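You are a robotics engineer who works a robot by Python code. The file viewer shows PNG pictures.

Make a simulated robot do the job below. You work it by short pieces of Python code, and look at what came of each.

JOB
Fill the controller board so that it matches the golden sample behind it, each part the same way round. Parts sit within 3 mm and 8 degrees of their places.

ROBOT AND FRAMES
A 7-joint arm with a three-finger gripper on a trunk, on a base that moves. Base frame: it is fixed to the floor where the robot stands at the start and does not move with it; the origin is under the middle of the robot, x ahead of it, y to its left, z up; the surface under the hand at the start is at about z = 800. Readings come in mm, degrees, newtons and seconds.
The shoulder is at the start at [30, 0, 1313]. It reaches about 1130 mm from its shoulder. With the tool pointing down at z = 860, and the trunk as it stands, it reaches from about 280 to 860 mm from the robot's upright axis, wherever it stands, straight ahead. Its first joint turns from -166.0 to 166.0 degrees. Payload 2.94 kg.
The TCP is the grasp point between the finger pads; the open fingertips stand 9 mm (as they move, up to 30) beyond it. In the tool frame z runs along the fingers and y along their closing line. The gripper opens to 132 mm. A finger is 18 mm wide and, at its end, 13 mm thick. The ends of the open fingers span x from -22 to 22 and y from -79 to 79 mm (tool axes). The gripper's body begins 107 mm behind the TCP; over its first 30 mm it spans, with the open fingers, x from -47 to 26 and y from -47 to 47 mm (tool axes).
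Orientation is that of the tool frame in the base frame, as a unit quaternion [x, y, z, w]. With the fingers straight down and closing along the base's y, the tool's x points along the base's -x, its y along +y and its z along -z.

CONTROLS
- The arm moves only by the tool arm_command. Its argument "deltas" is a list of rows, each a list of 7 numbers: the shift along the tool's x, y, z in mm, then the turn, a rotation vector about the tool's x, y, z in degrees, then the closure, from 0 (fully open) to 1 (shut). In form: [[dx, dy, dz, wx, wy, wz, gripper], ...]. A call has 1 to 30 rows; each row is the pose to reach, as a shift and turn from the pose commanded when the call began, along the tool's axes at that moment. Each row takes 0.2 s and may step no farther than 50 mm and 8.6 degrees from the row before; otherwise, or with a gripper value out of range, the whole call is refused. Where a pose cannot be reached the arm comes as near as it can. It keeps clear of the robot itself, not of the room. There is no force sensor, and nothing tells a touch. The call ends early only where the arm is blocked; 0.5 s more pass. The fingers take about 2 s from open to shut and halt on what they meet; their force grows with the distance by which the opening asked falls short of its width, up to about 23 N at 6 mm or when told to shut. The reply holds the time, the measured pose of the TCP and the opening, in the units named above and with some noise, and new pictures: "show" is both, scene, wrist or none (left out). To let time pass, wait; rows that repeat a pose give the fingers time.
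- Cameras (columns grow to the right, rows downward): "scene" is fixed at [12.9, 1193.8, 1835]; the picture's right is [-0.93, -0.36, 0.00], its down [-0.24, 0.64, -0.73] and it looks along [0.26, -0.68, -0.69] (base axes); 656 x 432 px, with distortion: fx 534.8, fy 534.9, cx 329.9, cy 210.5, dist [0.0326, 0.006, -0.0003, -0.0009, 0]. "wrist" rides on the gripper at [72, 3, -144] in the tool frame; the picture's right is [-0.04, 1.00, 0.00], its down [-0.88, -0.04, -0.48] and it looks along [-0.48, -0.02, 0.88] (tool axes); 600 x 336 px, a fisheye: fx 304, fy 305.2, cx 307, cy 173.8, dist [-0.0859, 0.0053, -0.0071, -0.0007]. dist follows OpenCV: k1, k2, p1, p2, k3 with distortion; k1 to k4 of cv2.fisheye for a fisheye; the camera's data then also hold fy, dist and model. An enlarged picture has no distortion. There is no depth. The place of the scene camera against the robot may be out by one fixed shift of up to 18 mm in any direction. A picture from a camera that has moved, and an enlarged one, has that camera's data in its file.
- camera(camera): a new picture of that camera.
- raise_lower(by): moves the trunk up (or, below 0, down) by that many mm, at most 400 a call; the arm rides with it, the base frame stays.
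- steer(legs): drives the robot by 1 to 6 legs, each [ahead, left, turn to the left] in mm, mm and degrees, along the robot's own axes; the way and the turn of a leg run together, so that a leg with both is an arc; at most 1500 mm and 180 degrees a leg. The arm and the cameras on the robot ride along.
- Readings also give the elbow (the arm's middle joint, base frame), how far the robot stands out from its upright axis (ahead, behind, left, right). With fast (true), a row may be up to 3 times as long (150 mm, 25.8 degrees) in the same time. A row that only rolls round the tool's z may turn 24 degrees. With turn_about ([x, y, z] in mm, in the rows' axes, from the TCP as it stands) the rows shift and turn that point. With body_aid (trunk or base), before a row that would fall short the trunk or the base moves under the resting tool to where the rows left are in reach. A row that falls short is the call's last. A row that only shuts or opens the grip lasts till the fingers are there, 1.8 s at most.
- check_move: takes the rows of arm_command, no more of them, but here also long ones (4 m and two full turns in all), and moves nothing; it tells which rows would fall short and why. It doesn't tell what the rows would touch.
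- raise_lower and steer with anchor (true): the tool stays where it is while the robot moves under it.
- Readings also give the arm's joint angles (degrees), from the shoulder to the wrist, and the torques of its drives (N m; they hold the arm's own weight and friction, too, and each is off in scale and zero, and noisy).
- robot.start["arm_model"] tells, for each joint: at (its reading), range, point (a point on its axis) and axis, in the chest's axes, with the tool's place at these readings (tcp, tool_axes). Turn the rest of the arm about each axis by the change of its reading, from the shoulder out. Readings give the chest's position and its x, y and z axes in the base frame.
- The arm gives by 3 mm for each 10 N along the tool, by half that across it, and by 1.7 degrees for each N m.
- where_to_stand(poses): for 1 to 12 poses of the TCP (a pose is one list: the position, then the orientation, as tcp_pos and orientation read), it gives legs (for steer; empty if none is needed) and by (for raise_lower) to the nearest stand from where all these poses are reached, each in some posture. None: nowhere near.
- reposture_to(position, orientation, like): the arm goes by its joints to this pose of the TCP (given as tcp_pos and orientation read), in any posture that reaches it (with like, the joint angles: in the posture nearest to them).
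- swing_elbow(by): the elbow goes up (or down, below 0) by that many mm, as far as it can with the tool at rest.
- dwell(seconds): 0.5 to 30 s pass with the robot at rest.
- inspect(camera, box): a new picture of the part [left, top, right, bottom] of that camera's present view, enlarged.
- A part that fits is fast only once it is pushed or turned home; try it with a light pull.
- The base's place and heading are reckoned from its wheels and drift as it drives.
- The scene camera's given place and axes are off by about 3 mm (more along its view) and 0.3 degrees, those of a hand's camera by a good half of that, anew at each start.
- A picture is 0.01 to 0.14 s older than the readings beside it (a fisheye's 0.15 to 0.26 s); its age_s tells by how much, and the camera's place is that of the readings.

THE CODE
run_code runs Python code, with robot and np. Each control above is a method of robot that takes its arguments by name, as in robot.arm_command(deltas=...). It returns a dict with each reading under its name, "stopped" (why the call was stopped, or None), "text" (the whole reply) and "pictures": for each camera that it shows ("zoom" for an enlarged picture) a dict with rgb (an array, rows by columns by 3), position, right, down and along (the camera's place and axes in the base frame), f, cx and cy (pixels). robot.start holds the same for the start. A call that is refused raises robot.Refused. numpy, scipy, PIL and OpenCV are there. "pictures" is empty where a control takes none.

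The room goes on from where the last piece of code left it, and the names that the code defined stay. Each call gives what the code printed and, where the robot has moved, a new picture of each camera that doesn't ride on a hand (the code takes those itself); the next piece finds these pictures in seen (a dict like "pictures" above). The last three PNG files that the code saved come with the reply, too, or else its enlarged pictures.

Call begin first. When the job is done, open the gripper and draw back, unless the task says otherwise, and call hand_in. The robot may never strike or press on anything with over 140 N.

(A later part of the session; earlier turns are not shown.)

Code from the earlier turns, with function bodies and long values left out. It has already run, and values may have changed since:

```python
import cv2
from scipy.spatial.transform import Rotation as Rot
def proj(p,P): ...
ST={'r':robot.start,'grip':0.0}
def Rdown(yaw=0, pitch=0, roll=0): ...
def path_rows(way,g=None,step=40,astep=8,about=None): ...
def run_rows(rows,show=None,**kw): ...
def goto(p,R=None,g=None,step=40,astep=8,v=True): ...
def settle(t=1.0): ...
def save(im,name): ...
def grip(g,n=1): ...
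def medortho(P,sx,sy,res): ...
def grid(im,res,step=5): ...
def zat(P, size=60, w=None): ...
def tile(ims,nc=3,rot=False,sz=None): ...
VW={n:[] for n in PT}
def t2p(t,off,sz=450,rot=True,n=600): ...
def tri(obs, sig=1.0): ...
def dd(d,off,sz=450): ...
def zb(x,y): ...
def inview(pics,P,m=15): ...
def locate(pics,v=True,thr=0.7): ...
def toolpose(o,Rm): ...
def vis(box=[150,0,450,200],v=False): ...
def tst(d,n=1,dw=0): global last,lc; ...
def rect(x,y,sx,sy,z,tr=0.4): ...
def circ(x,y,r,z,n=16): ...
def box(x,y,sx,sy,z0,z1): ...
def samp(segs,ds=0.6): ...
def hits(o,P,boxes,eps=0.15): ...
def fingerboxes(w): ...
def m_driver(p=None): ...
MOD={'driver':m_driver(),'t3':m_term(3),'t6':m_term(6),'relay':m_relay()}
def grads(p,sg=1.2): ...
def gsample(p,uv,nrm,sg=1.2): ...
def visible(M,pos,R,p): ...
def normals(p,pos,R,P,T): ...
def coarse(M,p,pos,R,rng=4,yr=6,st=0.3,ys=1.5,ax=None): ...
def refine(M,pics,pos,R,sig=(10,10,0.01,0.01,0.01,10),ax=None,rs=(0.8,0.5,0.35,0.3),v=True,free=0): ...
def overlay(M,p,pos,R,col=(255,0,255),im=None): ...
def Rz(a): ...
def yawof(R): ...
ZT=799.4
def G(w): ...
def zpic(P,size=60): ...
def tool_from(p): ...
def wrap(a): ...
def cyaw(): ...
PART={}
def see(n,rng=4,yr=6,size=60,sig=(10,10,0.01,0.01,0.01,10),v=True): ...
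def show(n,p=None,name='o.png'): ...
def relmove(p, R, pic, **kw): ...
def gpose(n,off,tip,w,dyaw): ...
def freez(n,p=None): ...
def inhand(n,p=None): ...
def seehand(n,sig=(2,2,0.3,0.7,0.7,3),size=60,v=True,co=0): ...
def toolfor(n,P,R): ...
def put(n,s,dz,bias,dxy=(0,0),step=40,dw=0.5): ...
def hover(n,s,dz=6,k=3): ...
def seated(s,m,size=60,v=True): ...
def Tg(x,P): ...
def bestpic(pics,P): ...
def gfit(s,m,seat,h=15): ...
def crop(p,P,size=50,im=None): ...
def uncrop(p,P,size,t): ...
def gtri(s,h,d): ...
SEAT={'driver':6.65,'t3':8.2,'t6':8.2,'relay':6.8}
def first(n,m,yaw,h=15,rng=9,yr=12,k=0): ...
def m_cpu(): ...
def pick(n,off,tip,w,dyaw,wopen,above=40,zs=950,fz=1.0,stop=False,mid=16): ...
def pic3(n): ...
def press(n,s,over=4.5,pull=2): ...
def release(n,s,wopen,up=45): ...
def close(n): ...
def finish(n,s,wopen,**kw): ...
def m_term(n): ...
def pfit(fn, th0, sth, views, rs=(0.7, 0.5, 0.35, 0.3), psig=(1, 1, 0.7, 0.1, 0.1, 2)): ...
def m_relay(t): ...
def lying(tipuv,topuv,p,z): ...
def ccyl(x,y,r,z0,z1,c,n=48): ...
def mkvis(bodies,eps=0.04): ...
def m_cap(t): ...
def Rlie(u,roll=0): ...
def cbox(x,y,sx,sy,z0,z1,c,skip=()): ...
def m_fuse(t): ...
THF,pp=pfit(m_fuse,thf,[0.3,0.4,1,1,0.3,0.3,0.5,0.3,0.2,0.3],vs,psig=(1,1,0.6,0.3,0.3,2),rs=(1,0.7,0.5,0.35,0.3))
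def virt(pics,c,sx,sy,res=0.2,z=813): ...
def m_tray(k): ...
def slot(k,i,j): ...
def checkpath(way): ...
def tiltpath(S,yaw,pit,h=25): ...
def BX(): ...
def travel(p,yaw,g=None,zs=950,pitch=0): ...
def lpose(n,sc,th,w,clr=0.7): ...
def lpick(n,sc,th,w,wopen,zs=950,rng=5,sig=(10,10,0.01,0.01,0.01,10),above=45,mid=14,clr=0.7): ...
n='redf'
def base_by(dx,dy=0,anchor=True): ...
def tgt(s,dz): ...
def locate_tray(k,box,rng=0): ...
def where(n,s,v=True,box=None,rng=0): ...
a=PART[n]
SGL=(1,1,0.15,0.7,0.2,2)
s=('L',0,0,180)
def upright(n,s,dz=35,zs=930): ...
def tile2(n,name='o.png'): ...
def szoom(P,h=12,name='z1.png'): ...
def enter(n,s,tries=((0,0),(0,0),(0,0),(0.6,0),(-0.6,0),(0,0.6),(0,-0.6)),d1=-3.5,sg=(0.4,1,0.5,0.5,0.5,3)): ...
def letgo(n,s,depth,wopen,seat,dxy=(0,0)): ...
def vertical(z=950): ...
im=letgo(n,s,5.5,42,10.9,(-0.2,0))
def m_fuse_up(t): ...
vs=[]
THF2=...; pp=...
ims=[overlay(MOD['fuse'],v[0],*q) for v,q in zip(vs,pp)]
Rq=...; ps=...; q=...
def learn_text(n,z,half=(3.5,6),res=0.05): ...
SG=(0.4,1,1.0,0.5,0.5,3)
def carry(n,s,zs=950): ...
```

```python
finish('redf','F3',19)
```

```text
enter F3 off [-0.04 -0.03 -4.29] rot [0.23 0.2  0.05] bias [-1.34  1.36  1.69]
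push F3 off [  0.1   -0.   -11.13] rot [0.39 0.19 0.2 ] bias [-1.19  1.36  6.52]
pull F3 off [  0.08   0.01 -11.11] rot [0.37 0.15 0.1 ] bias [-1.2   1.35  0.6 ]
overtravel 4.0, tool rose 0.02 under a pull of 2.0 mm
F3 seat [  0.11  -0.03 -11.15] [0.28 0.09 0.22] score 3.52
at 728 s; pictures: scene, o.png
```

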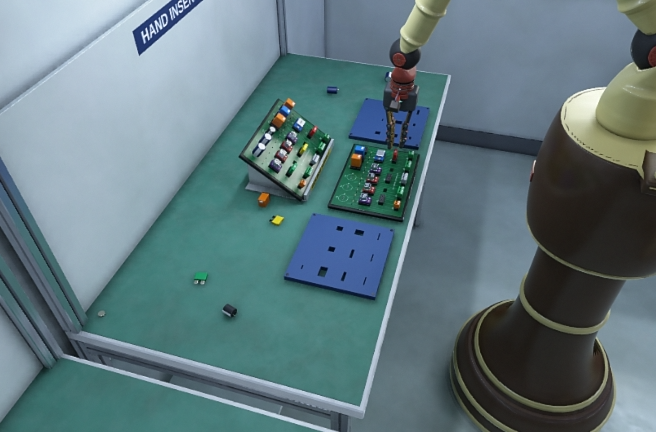

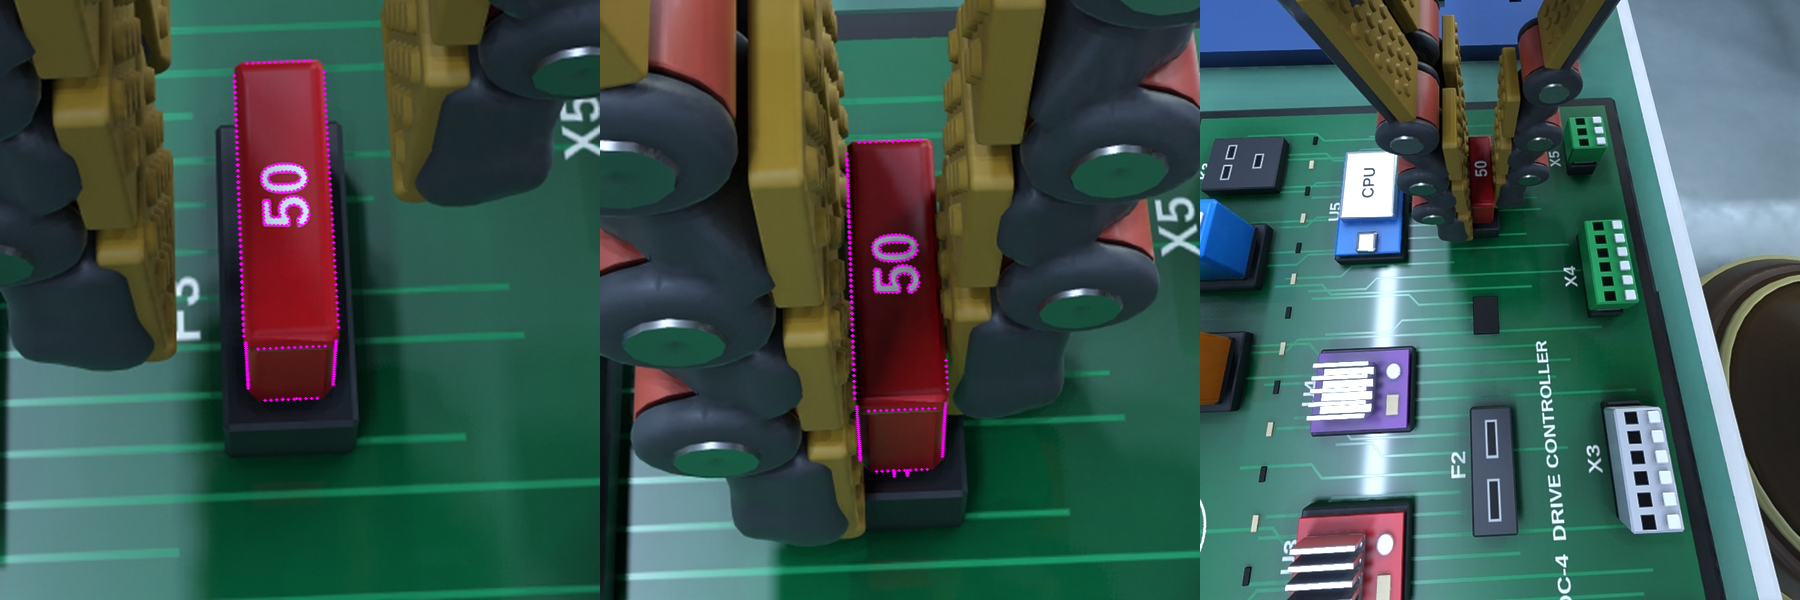

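```python
n='yf'; P,R,yaw=lpose(n,30,4,29); t=checkpath([(np.r_[ST['cmd'][0][:2],950],Rdown(-40)),(np.r_[P[:2],950],R),(P+[10,0,0],R)]); print(t)
if 'every' in t: lpick(n,30,4,29,42)
```

```text
every row is in reach
yf [550.31 262.85 803.9 ] grasp err [ 0.51 -0.21  0.17] freez [-0.69 -0.11 -1.12 -0.78]
pre (array([-30.87,   0.11,  30.09]), array([  0.17, -86.1 ,  -0.26]))
at 738 s; pictures: scene, o.png
```

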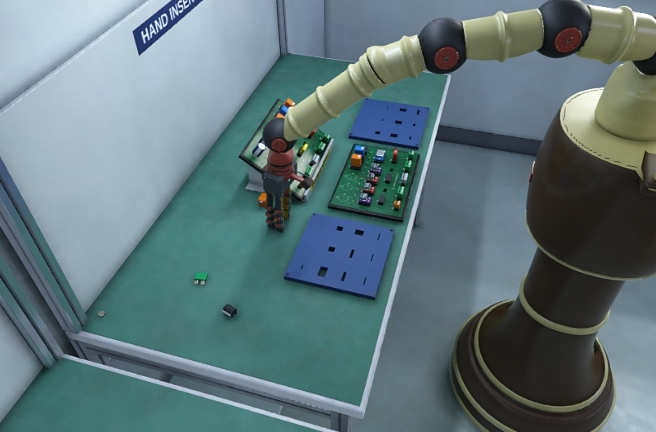

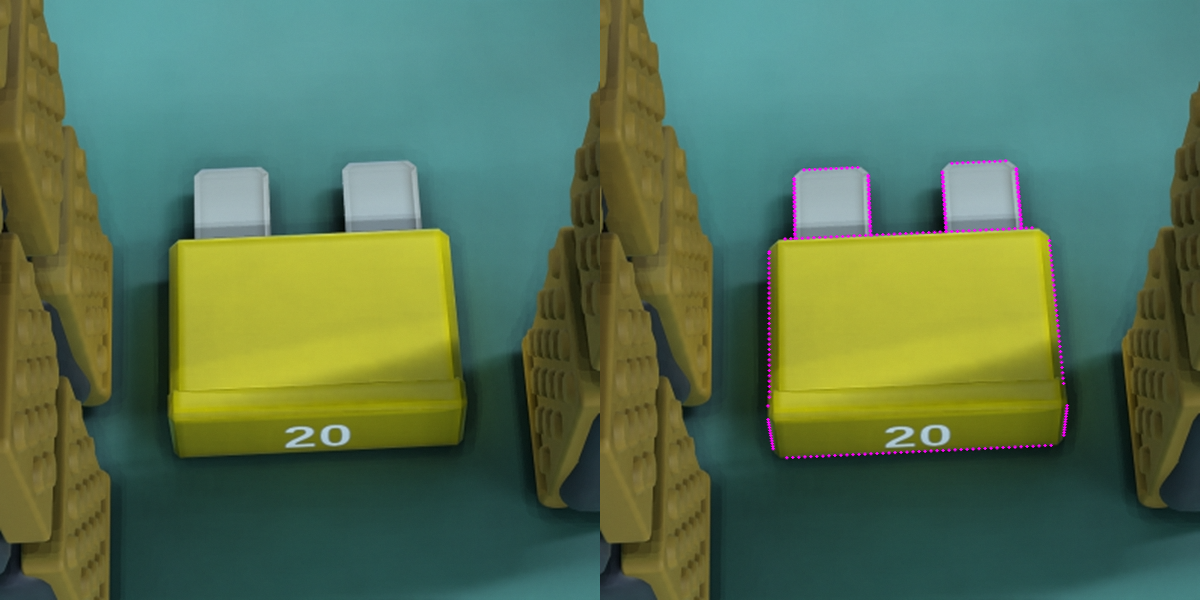

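```python
def lclose(n,sq=7):
    a=PART[n]; grip(G(a['w']-sq)); settle(0.5); print('width',ST['r']['gripper_width'])
    seehand(n,sig=(1,2,0.4,0.7,0.3,3),co=2)
    goto(ST['cmd'][0]+[0,0,20],step=7,v=False); settle(0.5); seehand(n,sig=SGL,co=1.5); print('width',ST['r']['gripper_width'])
def tray_hover(n,s,dz=3):
    a=PART[n]; seehand(n,sig=SGL,co=1.5); where(n,s,rng=9); put(n,s,18,ST['bias'],step=10); where(n,s,rng=3)
    a['b']=hover(n,s,dz,3); seehand(n,sig=SGL); where(n,s); tile2(n)
lclose(n); s=('L',0,0,180); upright(n,s); tray_hover(n,s)
```

```text
width 28.6
fit n 233/233 med 0.036 d [-0.06 -0.03  0.09 -0.17 -0.04  0.94]
inhand (array([-30.24,  -0.43,  30.19]), array([  0.74, -86.13,   0.63]))
fit n 233/233 med 0.036 d [ 0.03 -0.03  0.04 -0.05 -0.   -0.02]
inhand (array([-30.21,  -0.45,  30.22]), array([  0.69, -86.14,   0.65]))
width 28.6
every row is in reach
tcp [216.5 310.9 881.1] err [ 0.56 -2.03  1.47] rot [-0.06 -0.02 -0.07] w 29.1 q [-55.1, 43.2, 79.5, 58.0, -129.1, 86.9, -0.1]
fit n 188/256 med 0.082 d [-0.21 -0.    0.06 -0.02  0.02 -0.44]
inhand (array([-29.52,  -0.75,  30.28]), array([  1.46, -86.11,   1.52]))
fit n 1894/2017 med 0.059 d [-1.09 -0.42  1.12  0.2   0.01  0.13]
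('L', 0, 0, 180) off [-2.66 -0.61 35.29] rot [ 0.81 -0.1  -0.29] bias [-2.75 -0.88 -0.43]
fit n 2061/2171 med 0.064 d [-0.78 -0.75  0.5   0.3   0.07  0.07]
('L', 0, 0, 180) off [-0.22 -0.49 17.87] rot [-0.17  0.23  0.13] bias [-2.81 -1.35 -0.45]
('L', 0, 0, 180) off [0.08 0.44 9.68] rot [-0.08 -0.19  0.12] bias [-2.86 -0.92  0.13]
('L', 0, 0, 180) off [0.3  0.54 6.25] rot [ 0.31  0.01 -0.4 ] bias [-2.59 -0.33  0.39]
('L', 0, 0, 180) off [-0.35  0.11  4.25] rot [-0.24 -0.05  0.1 ] bias [-2.98 -0.17  0.11]
('L', 0, 0, 180) off [0.94 0.08 3.24] rot [0.2  0.14 0.09] bias [-1.76 -0.25  0.55]
fit n 172/244 med 0.072 d [-0.05  0.    0.04  0.13 -0.01 -0.01]
inhand (array([-29.57,  -0.75,  30.32]), array([  1.56, -86.12,   1.41]))
('L', 0, 0, 180) off [0.98 0.08 3.19] rot [0.2  0.15 0.21] bias [-1.77 -0.24  0.56]
at 761 s; pictures: scene, o.png
```

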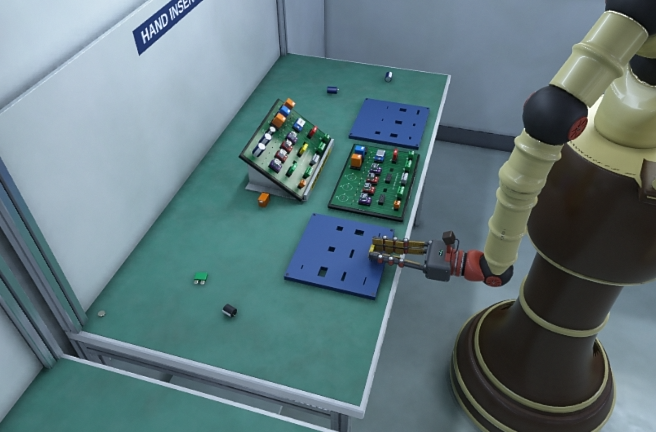

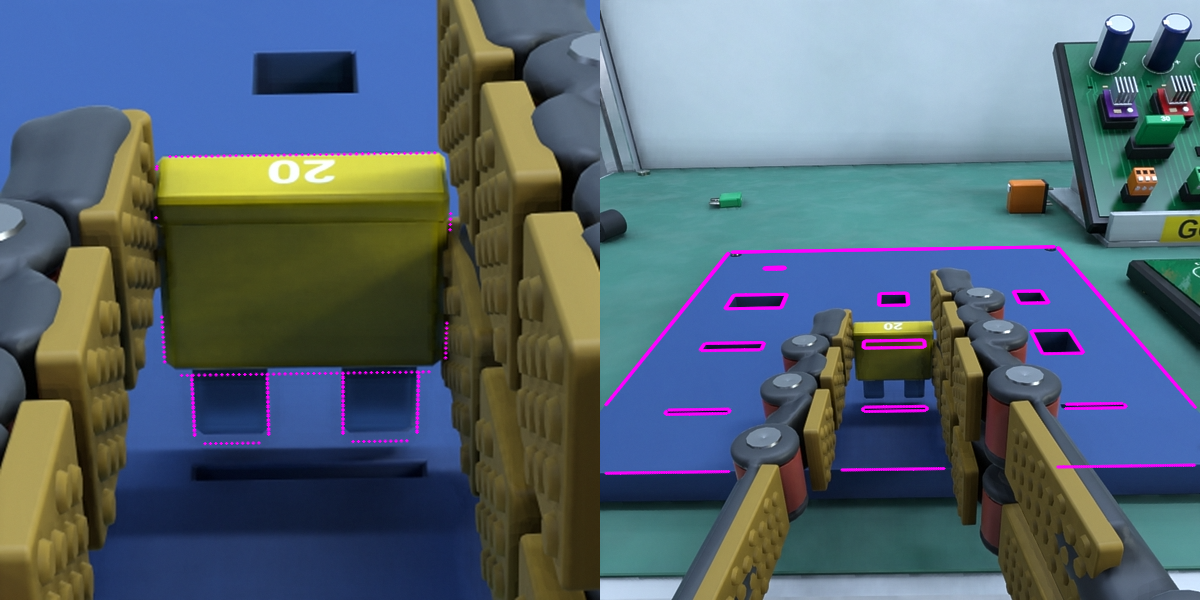

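```python
def score(M,p,q,Rq):
    P,T=visible(M,q,Rq,p); uv,nr=normals(p,q,Rq,P,T); return np.sqrt(np.minimum(gsample(p,uv[None],nr[None],1.2),15)).mean()
def rehand(n,piv,angs=np.arange(-12,12.1,2),sig=(1,1,0.6,0.7,1.5,2),new=True):
    a=PART[n]; M=MOD[a['m']]
    if new: seehand(n,sig=(0.01,)*6,v=False)
    p=a['pic']; tp,tR=tool_from(p); ax=tR.as_matrix().T; c=a['pos']+a['R'].apply([0,0,piv]); res=[]
    for an in angs:
        D=Rot.from_rotvec(ax[1]*an,degrees=True); q,Rq,sc=coarse(M,p,c+D.apply(a['pos']-c),D*a['R'],1.6,1.5,0.2,1.5,ax=ax); res.append((sc,an,q,Rq))
    print([(float(r[1]),round(float(r[0]),2)) for r in res]); _,_,q,Rq=max(res,key=lambda r:r[0])
    a['pos'],a['R']=refine(M,[p],q,Rq,sig,ax=ax); print('score',score(M,p,a['pos'],a['R']),inhand(n))
rehand(n,24); where(n,s); tile2(n); szoom(tgt(s,15)[0],12)
```

```text
[(-12.0, 2.31), (-10.0, 2.39), (-8.0, 2.49), (-6.0, 2.53), (-4.0, 2.75), (-2.0, 2.81), (0.0, 2.98), (2.0, 3.29), (4.0, 3.4), (6.0, 3.29), (8.0, 3.27), (10.0, 3.05), (12.0, 2.85)]
fit n 238/240 med 0.042 d [-0.45 -0.03  0.54 -0.03 -0.5  -0.04]
score 3.6391643883205025 (array([-29.65,  -0.78,  32.53]), array([  1.53, -82.62,   1.34]))
('L', 0, 0, 180) off [3.17 0.11 2.96] rot [ 0.16 -3.34  0.3 ] bias [-1.77 -0.24  0.56]
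at 761 s; pictures: o.png, z1.png
```

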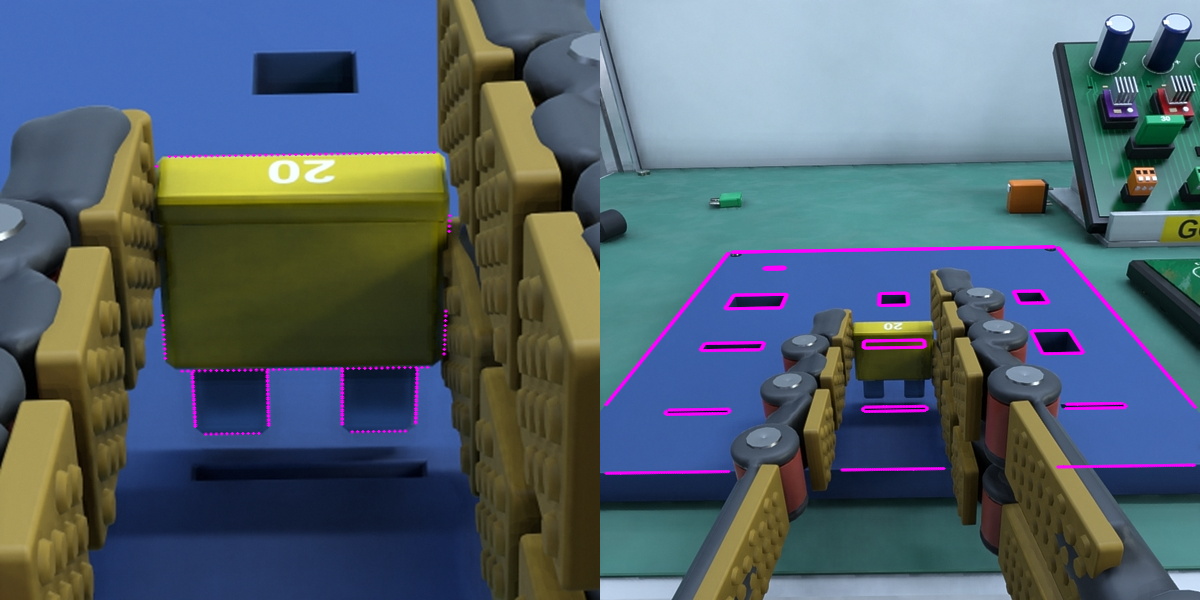

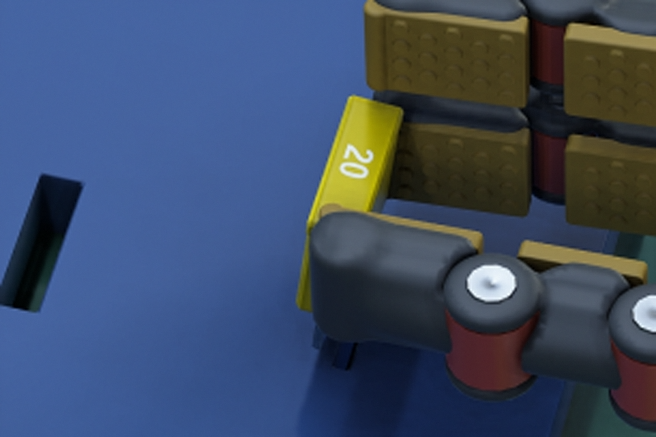

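```python
put(n,s,6,ST['bias'],step=5); where(n,s); a['b']=None; a=PART[n]; a['b']=hover(n,s,3,2); seehand(n,sig=(1,1,0.3,0.7,0.7,2)); where(n,s)
ok=enter(n,s,tries=((-0.2,0),(0,0),(-0.6,0),(0.5,0)),d1=-3,sg=(1,1,0.3,0.7,0.7,2)); print(ok,inhand(n)); tile2(n); szoom(tgt(s,12)[0],12)
```

```text
('L', 0, 0, 180) off [ 0.39 -0.27  6.09] rot [-0.25 -0.16 -0.06] bias [-1.46 -0.32  0.57]
('L', 0, 0, 180) off [-0.58  0.33  9.04] rot [ 0.17  0.04 -0.07] bias [-2.04 -0.09  0.63]
('L', 0, 0, 180) off [-0.62  1.08  4.57] rot [ 0.18  0.03 -0.07] bias [-2.7   0.87  0.72]
('L', 0, 0, 180) off [-0.01  0.    2.74] rot [-0.34 -0.04 -0.06] bias [-2.75  1.1   0.44]
fit n 240/241 med 0.027 d [-0.03  0.03  0.11 -0.05  0.06 -0.07]
inhand (array([-29.68,  -0.75,  32.64]), array([  1.44, -82.57,   1.31]))
('L', 0, 0, 180) off [ 0.08 -0.01  2.71] rot [-0.42 -0.09 -0.1 ] bias [-2.77  1.12  0.46]
enter ('L', 0, 0, 180) off [ 1.03 -0.13  0.87] rot [ 0.05 -0.29  0.09] bias [-1.76  0.83  4.33]
enter ('L', 0, 0, 180) off [0.45 0.73 0.78] rot [ 0.06 -0.38 -0.31] bias [-2.67  1.69  4.  ]
enter ('L', 0, 0, 180) off [0.85 0.08 0.58] rot [ 0.26 -0.35 -0.02] bias [-1.47  0.65  3.6 ]
enter ('L', 0, 0, 180) off [-0.18 -0.02 -3.19] rot [ 0.17 -0.22  0.04] bias [-3.12  0.41 -0.08]
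True (array([-29.81,  -0.77,  33.02]), array([  1.33, -82.43,   1.45]))
at 775 s; pictures: scene, o.png, z1.png
```

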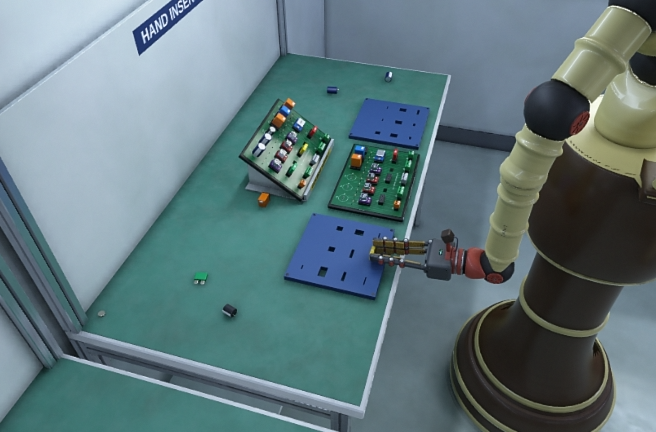

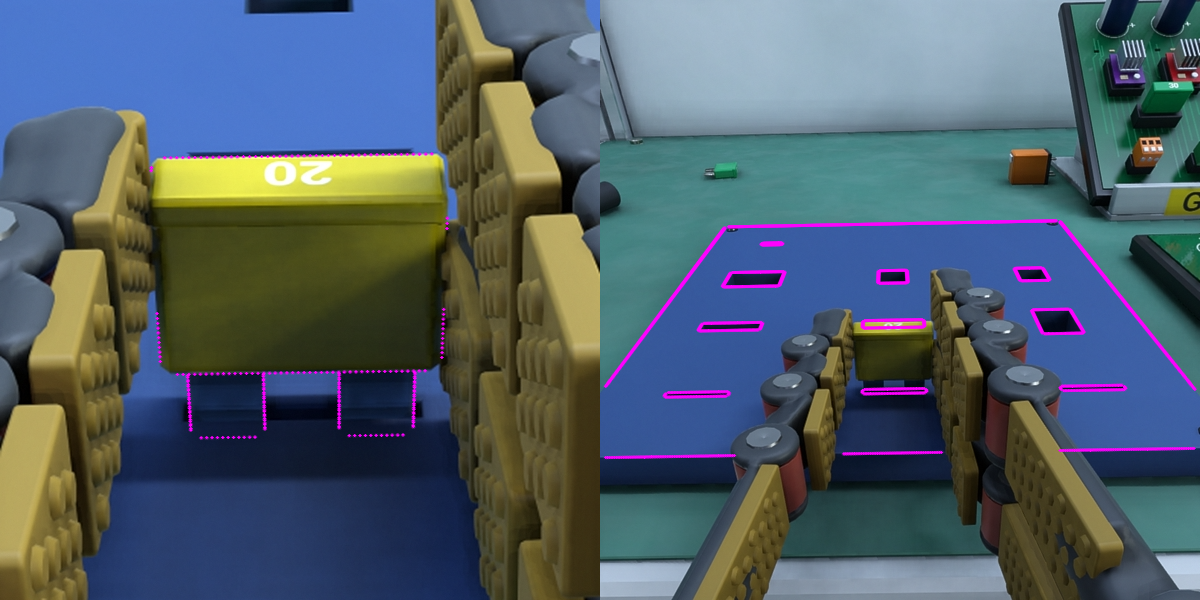

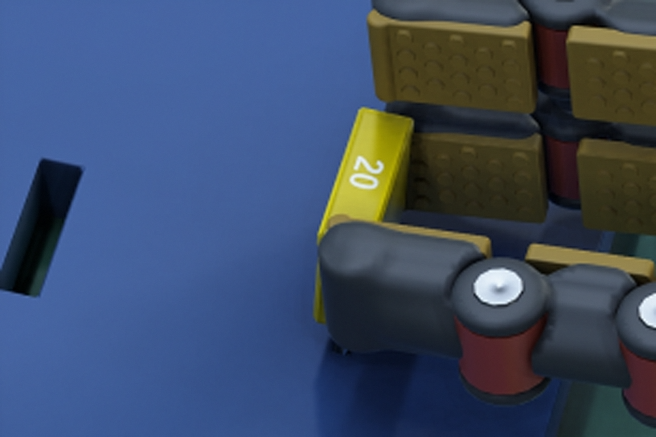

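```python
im=letgo(n,s,5.5,42,10.7,(0.2,0)); save(im,'z1.png'); vertical()
a['m']='fuseup'; a['h']=26
pick(n,(0,0),15,9,-90,22,above=40,fz=0.3,stop=True,mid=20); learn_text(n,THF2[3]+0.05); a['pre']=overlay(MOD[a['m']],a['pic'],a['pos'],a['R']); save(tile([a['pic']['rgb'],a['pre']],2,True),'o.png')
```

```text
('L', 0, 0, 180) off [-0.12 -0.21 -5.63] rot [ 0.16 -0.25  0.03] bias [-2.83  0.25 -0.12]
yf [246.55 313.24 801.75] yaw -175.0 grasp err [-0.42  0.16  1.08] freez [-0.19 -1.57 -0.96]
pre (array([ 0.36, -0.19, 42.18]), array([ -0.04,   0.11, -89.86]))
text 87 [-2.25 -3.1  32.43] [ 2.25  3.35 32.43]
at 791 s; pictures: scene, z1.png, o.png
```

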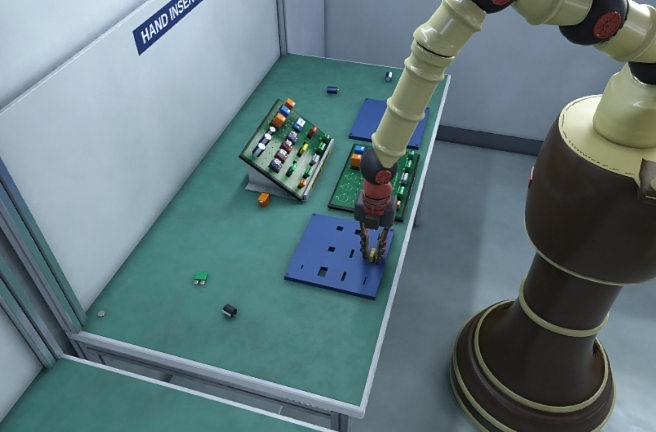

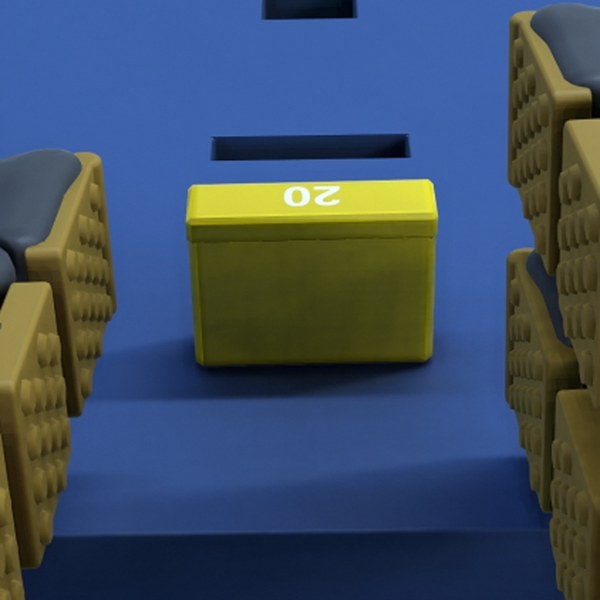

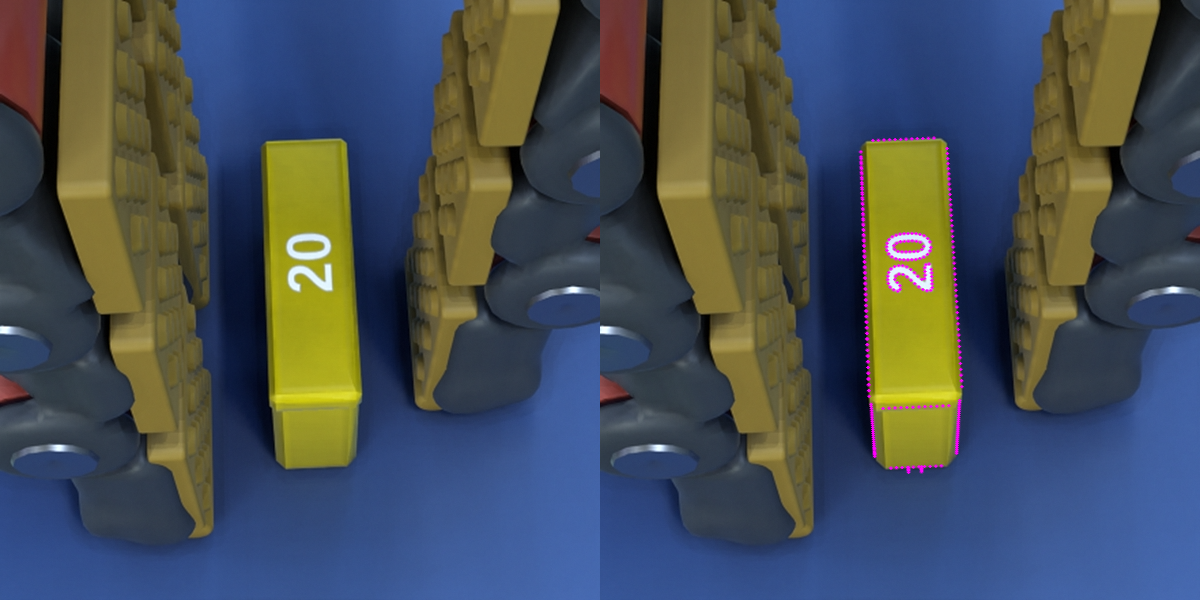

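```python
close(n); carry(n,'F2'); finish(n,'F2',19)
```

```text
width 8.7
(array([-0.06, -0.32, 42.23]), array([ -0.14,   0.08, -89.46]))
fit n 170/170 med 0.038 d [-0.03  0.04  0.29 -0.06  0.18 -0.08]
inhand (array([-0.08, -0.28, 42.52]), array([ -0.33,   0.17, -89.54]))
width 8.7
fit n 164/164 med 0.047 d [ 0.02  0.01  0.04  0.04  0.12 -0.29]
inhand (array([-0.06, -0.27, 42.56]), array([ -0.39,   0.29, -89.83]))
F2 off [ 0.6   2.48 37.56] rot [-0.06  0.04 -0.19] bias [0.41 2.63 2.6 ]
F2 off [ 0.24 -0.04 10.64] rot [ 0.53 -0.24 -0.19] bias [0.51 2.19 3.24]
F2 off [-0.35  0.07  7.34] rot [-0.24  0.14  0.3 ] bias [0.25 2.42 3.57]
F2 off [ 0.33 -0.26  4.64] rot [-0.15 -0.27 -0.19] bias [0.39 2.29 2.71]
F2 off [-0.58  0.17  2.96] rot [ 0.3  -0.07 -0.19] bias [-0.3   2.26  2.1 ]
fit n 164/164 med 0.050 d [ 0.01 -0.01  0.1   0.01  0.09  0.02]
inhand (array([-0.05, -0.27, 42.67]), array([ -0.46,   0.38, -89.81]))
F2 off [-0.58  0.18  2.86] rot [ 0.39 -0.05 -0.21] bias [-0.3   2.26  2.11]
enter F2 off [-0.16 -0.02 -4.07] rot [-0.04  0.3   0.14] bias [0.15 2.37 2.21]
push F2 off [  0.02   0.13 -10.53] rot [0.26 0.3  0.1 ] bias [0.42 2.33 7.38]
pull F2 off [  0.04   0.1  -10.57] rot [0.28 0.25 0.18] bias [0.35 2.3  0.76]
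overtravel 4.6, tool rose -0.03 under a pull of 2.0 mm
F2 seat [  0.18   0.02 -10.86] [0.59 0.   0.38] score 3.79
at 814 s; pictures: scene, o.png
```

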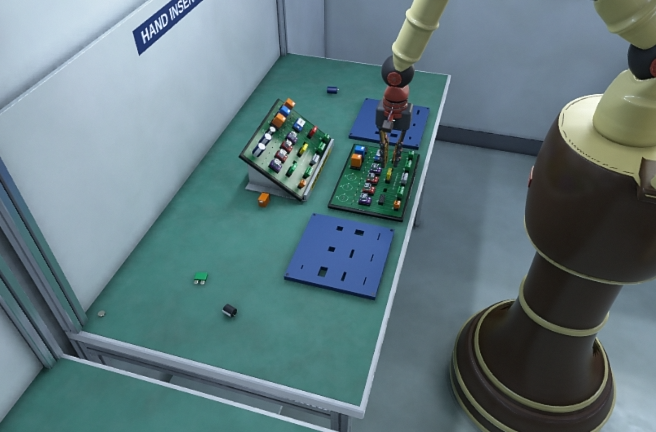

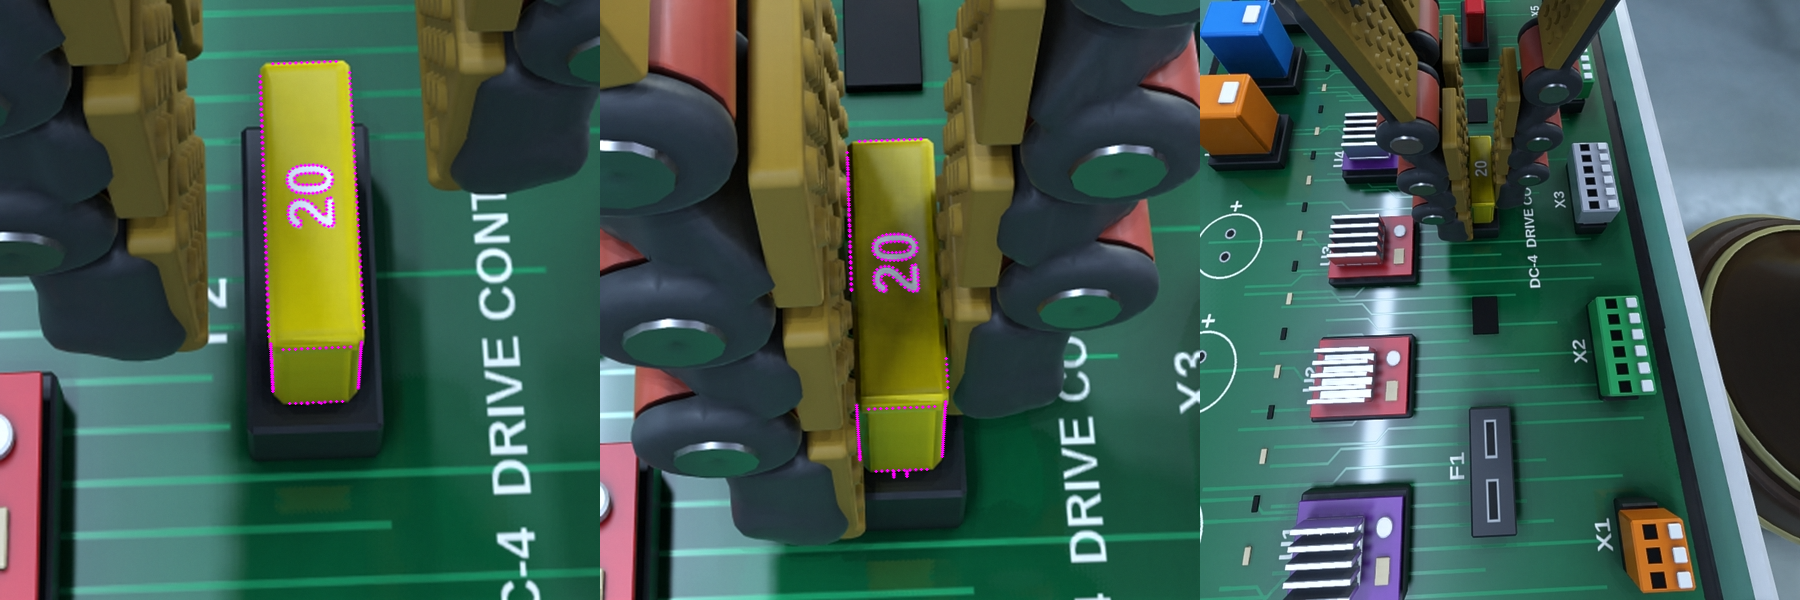

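```python
travel([430,330,960],60,zs=950,g=G(42))
base_by(255)
n='gf'; a=PART[n]; P,R,yaw=lpose(n,29.5,4,29); t=checkpath([(np.r_[P[:2],950],R),(P+[8,8,0],R)]); print(t)
if 'every' in t: lpick(n,29.5,4,29,42,rng=8,clr=0.5)
```

```text
base [-41.1, 0.2, -0.7] tcp [424.1 325.6 961.8] [-37.6, 39.2, 11.4, 106.7, -0.8, 22.4, -21.9]
every row is in reach
gf [617.27 530.57 803.9 ] grasp err [ 0.24  0.08 -0.55] freez [-0.83 -0.72 -0.87 -0.87]
pre (array([-30.11,  -0.07,  30.68]), array([ -0.03, -86.01,  -0.25]))
at 835 s; pictures: scene, o.png
```

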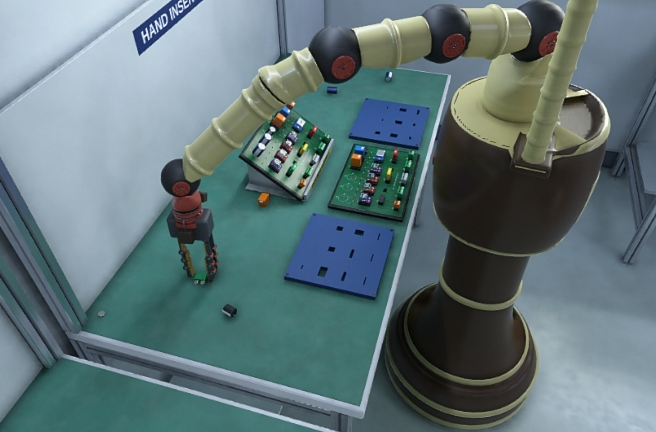

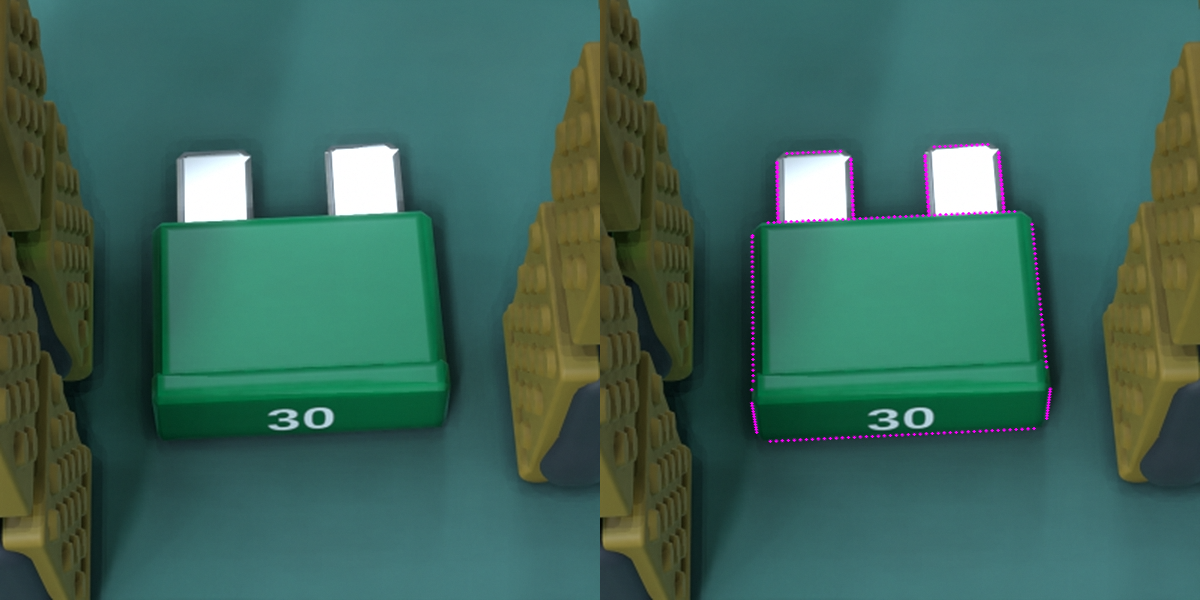

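```python
def lower_to(n,zwant,sig=(10,10,0.01,0.01,0.01,10)):
    a=PART[n]
    for i in range(3):
        d=a['hp'][2]-zwant
        if d<0.5: break
        goto(ST['cmd'][0]+[0,0,-max(d,0.8)],v=False); settle(0.5); a['pos'][2]=ZT+a['r']; p=see(n,2,1.5,v=False,sig=sig); dz_=freez(n); a['pos']=a['pos']+dz_*0.8; print(dz_[2],inhand(n))
lower_to(n,29.5)
lclose(n); travel([290,330,900],150,zs=890,pitch=0); base_by(-250); seehand(n,sig=SGL,co=1.5); show(n)
```

```text
-0.636200543528048 (array([-29.72,   0.04,  30.53]), array([  0.02, -86.01,  -0.36]))
-0.4108323065086097 (array([-29.9 ,   0.17,  30.86]), array([  0.01, -86.06,  -0.47]))
-0.12067513392537421 (array([-29.85,   0.34,  30.47]), array([  0.06, -86.13,  -0.55]))
width 28.7
fit n 228/234 med 0.046 d [ 0.32  0.01 -0.05  0.06  0.12  0.4 ]
inhand (array([-30.03,  -0.15,  30.42]), array([  0.4 , -86.01,  -0.28]))
fit n 227/234 med 0.042 d [ 0.1  -0.06  0.02  0.14  0.06 -0.01]
inhand (array([-29.93,  -0.21,  30.44]), array([  0.51, -85.96,  -0.38]))
width 28.7
base [-285.8, 0.5, -0.7] tcp [293.6 329.9 898.3] [-31.4, 51.2, 16.3, 83.5, -0.2, 28.6, -118.9]
fit n 228/233 med 0.038 d [-0.09 -0.06  0.04 -0.01  0.04  0.18]
inhand (array([-30.02,  -0.27,  30.48]), array([  0.63, -85.91,  -0.23]))
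at 852 s; pictures: scene, o.png
```

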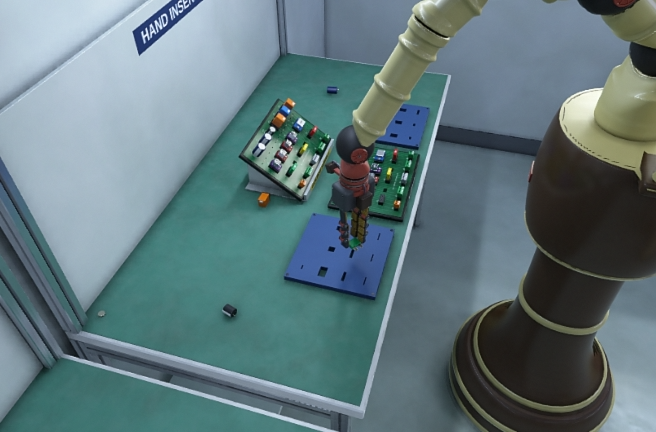

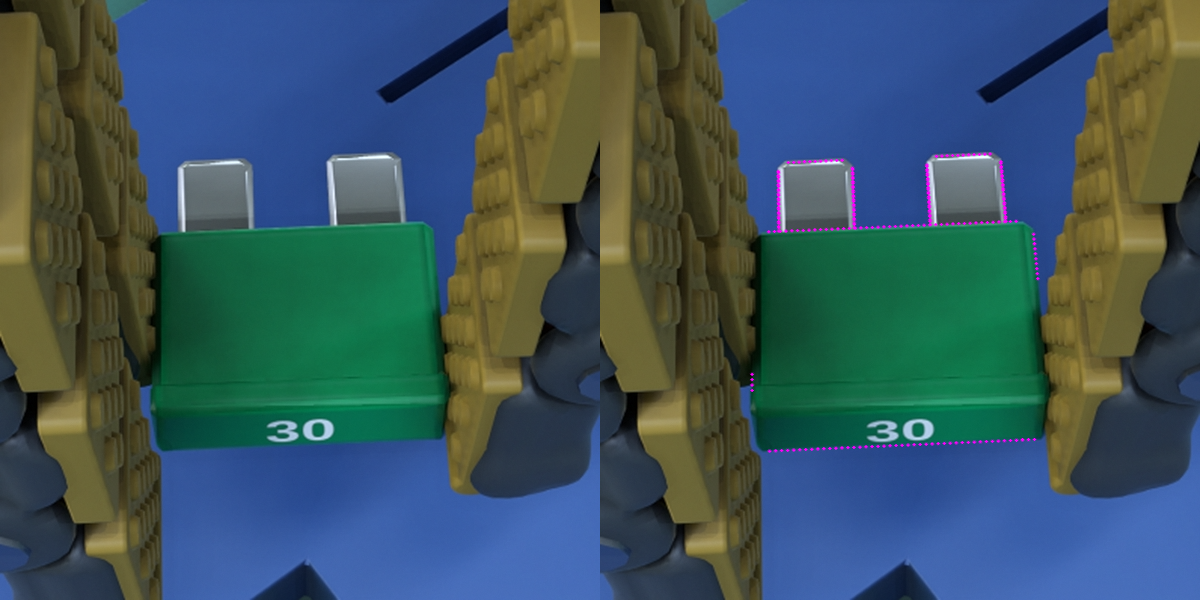

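```python
s=('L',0,0,180); upright(n,s); rehand(n,24,np.arange(-6,8.1,2),sig=(1,1,0.3,0.7,1,2)); tray_hover(n,s); szoom(tgt(s,15)[0],12)
```

```text
every row is in reach
tcp [216.  313.  878.6] err [ 0.21 -0.05 -0.97] rot [-0.16  0.22  0.3 ] w 28.7 q [-55.5, 40.9, 81.4, 57.5, -128.8, 85.8, -0.3]
[(-6.0, 2.82), (-4.0, 3.05), (-2.0, 3.31), (0.0, 3.38), (2.0, 3.21), (4.0, 3.13), (6.0, 3.01), (8.0, 2.65)]
fit n 233/233 med 0.053 d [-0.07 -0.09 -0.04 -0.15 -0.69  0.37]
score 3.78877853309325 (array([-30.09,  -0.36,  30.44]), array([  0.79, -86.6 ,   0.18]))
fit n 234/234 med 0.052 d [-0.    0.   -0.01 -0.11 -0.03 -0.01]
inhand (array([-30.09,  -0.36,  30.43]), array([  0.7 , -86.63,   0.25]))
fit n 1916/2044 med 0.064 d [-1.14 -0.38  0.69  0.21  0.05  0.04]
('L', 0, 0, 180) off [-0.03  0.25 32.57] rot [ 0.03  0.88 -0.07] bias [ 0.1   0.23 -2.28]
fit n 2000/2152 med 0.063 d [-1.32 -0.67  0.83  0.14 -0.    0.31]
('L', 0, 0, 180) off [-0.13 -0.06 19.36] rot [ 0.19  0.04 -0.14] bias [-0.    0.12 -0.9 ]
('L', 0, 0, 180) off [0.28 0.45 8.35] rot [ 0.13  0.06 -0.19] bias [ 0.28  0.61 -1.52]
('L', 0, 0, 180) off [-0.65  0.58  6.46] rot [-0.4  -0.01  0.32] bias [-0.42  1.21 -1.07]
('L', 0, 0, 180) off [ 0.5  -0.17  4.62] rot [ 0.17 -0.3  -0.21] bias [-0.07  1.07 -1.1 ]
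('L', 0, 0, 180) off [-0.41 -0.24  2.58] rot [-0.03  0.25 -0.2 ] bias [-0.51  1.   -1.37]
fit n 234/234 med 0.036 d [-0.01 -0.03  0.    0.04 -0.02  0.02]
inhand (array([-30.1 ,  -0.39,  30.43]), array([  0.74, -86.65,   0.23]))
('L', 0, 0, 180) off [-0.42 -0.2   2.58] rot [-0.01  0.28 -0.17] bias [-0.51  1.02 -1.37]
at 867 s; pictures: scene, o.png, z1.png
```

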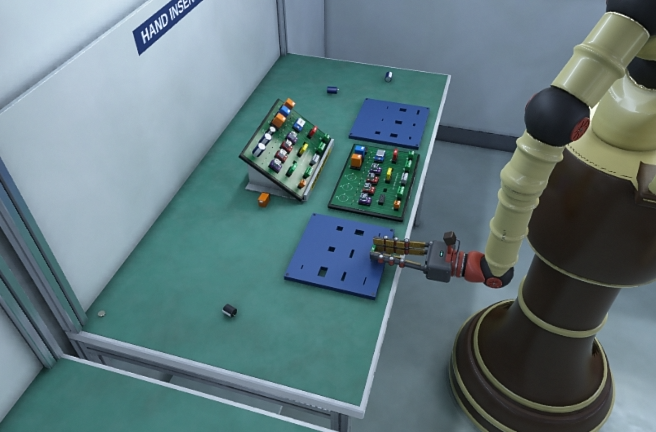

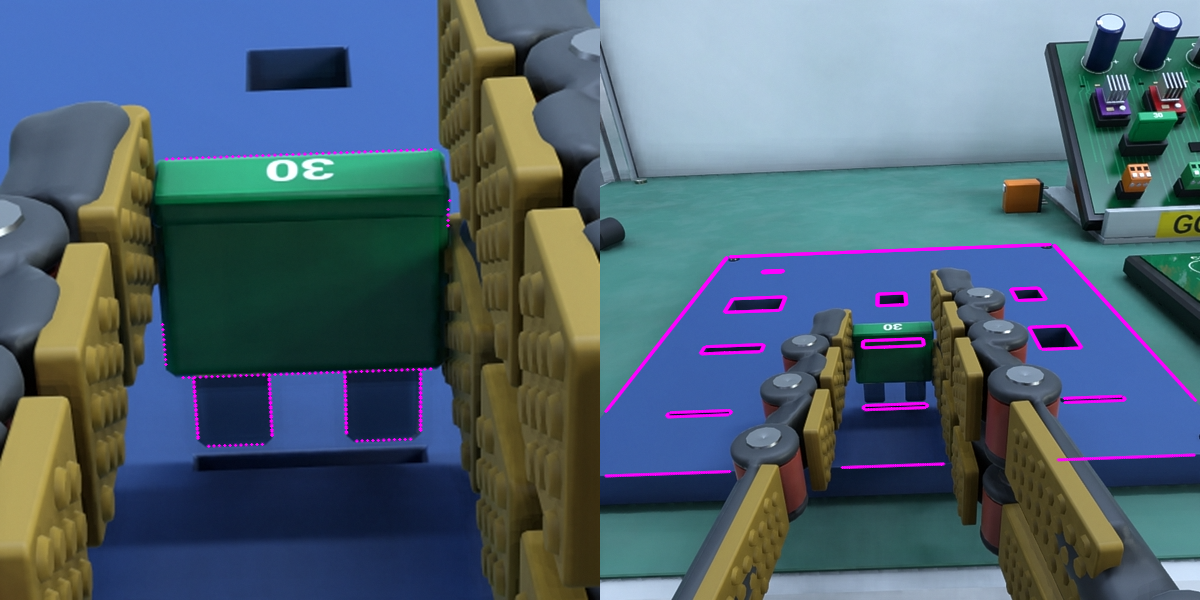

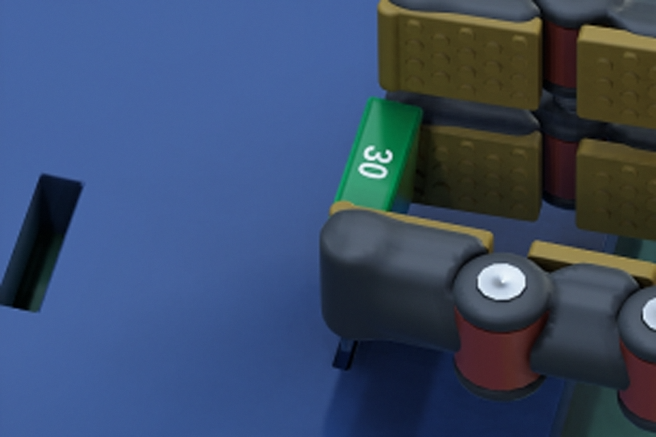

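```python
ok=enter(n,s,tries=((-0.2,0),(-0.2,0),(0.4,0),(-0.7,0),(0,0)),d1=-3,sg=(1,1,0.3,0.7,0.7,2)); print(ok,inhand(n)); tile2(n,'o2.png')
if ok:
    im=letgo(n,s,5.5,42,10.7,(-0.2,0)); save(im,'z1.png'); vertical()
    a['m']='fuseup'; a['h']=26
    pick(n,(0,0),15,9,-90,22,above=40,fz=0.3,stop=True,mid=20); learn_text(n,THF2[3]+0.05); a['pre']=overlay(MOD[a['m']],a['pic'],a['pos'],a['R']); save(tile([a['pic']['rgb'],a['pre']],2,True),'o.png')
```

```text
enter ('L', 0, 0, 180) off [ 0.5  -0.12 -3.73] rot [ 0.02 -0.29  0.42] bias [ 0.28  0.82 -1.99]
True (array([-30.08,  -0.38,  30.46]), array([  0.77, -86.49,   0.11]))
('L', 0, 0, 180) off [ 0.5   0.34 -5.61] rot [ 0.01 -0.29  0.39] bias [ 0.2   1.27 -1.44]
gf [241.69 313.66 801.75] yaw -175.5 grasp err [-0.69 -0.34 -0.92] freez [ 0.29 -0.92 -0.5 ]
pre (array([ 0.63,  0.39, 44.03]), array([ -0.06,  -0.05, -90.02]))
text 89 [-2.25 -3.1  32.43] [ 2.2   3.35 32.43]
at 884 s; pictures: scene, o2.png, z1.png, o.png
```

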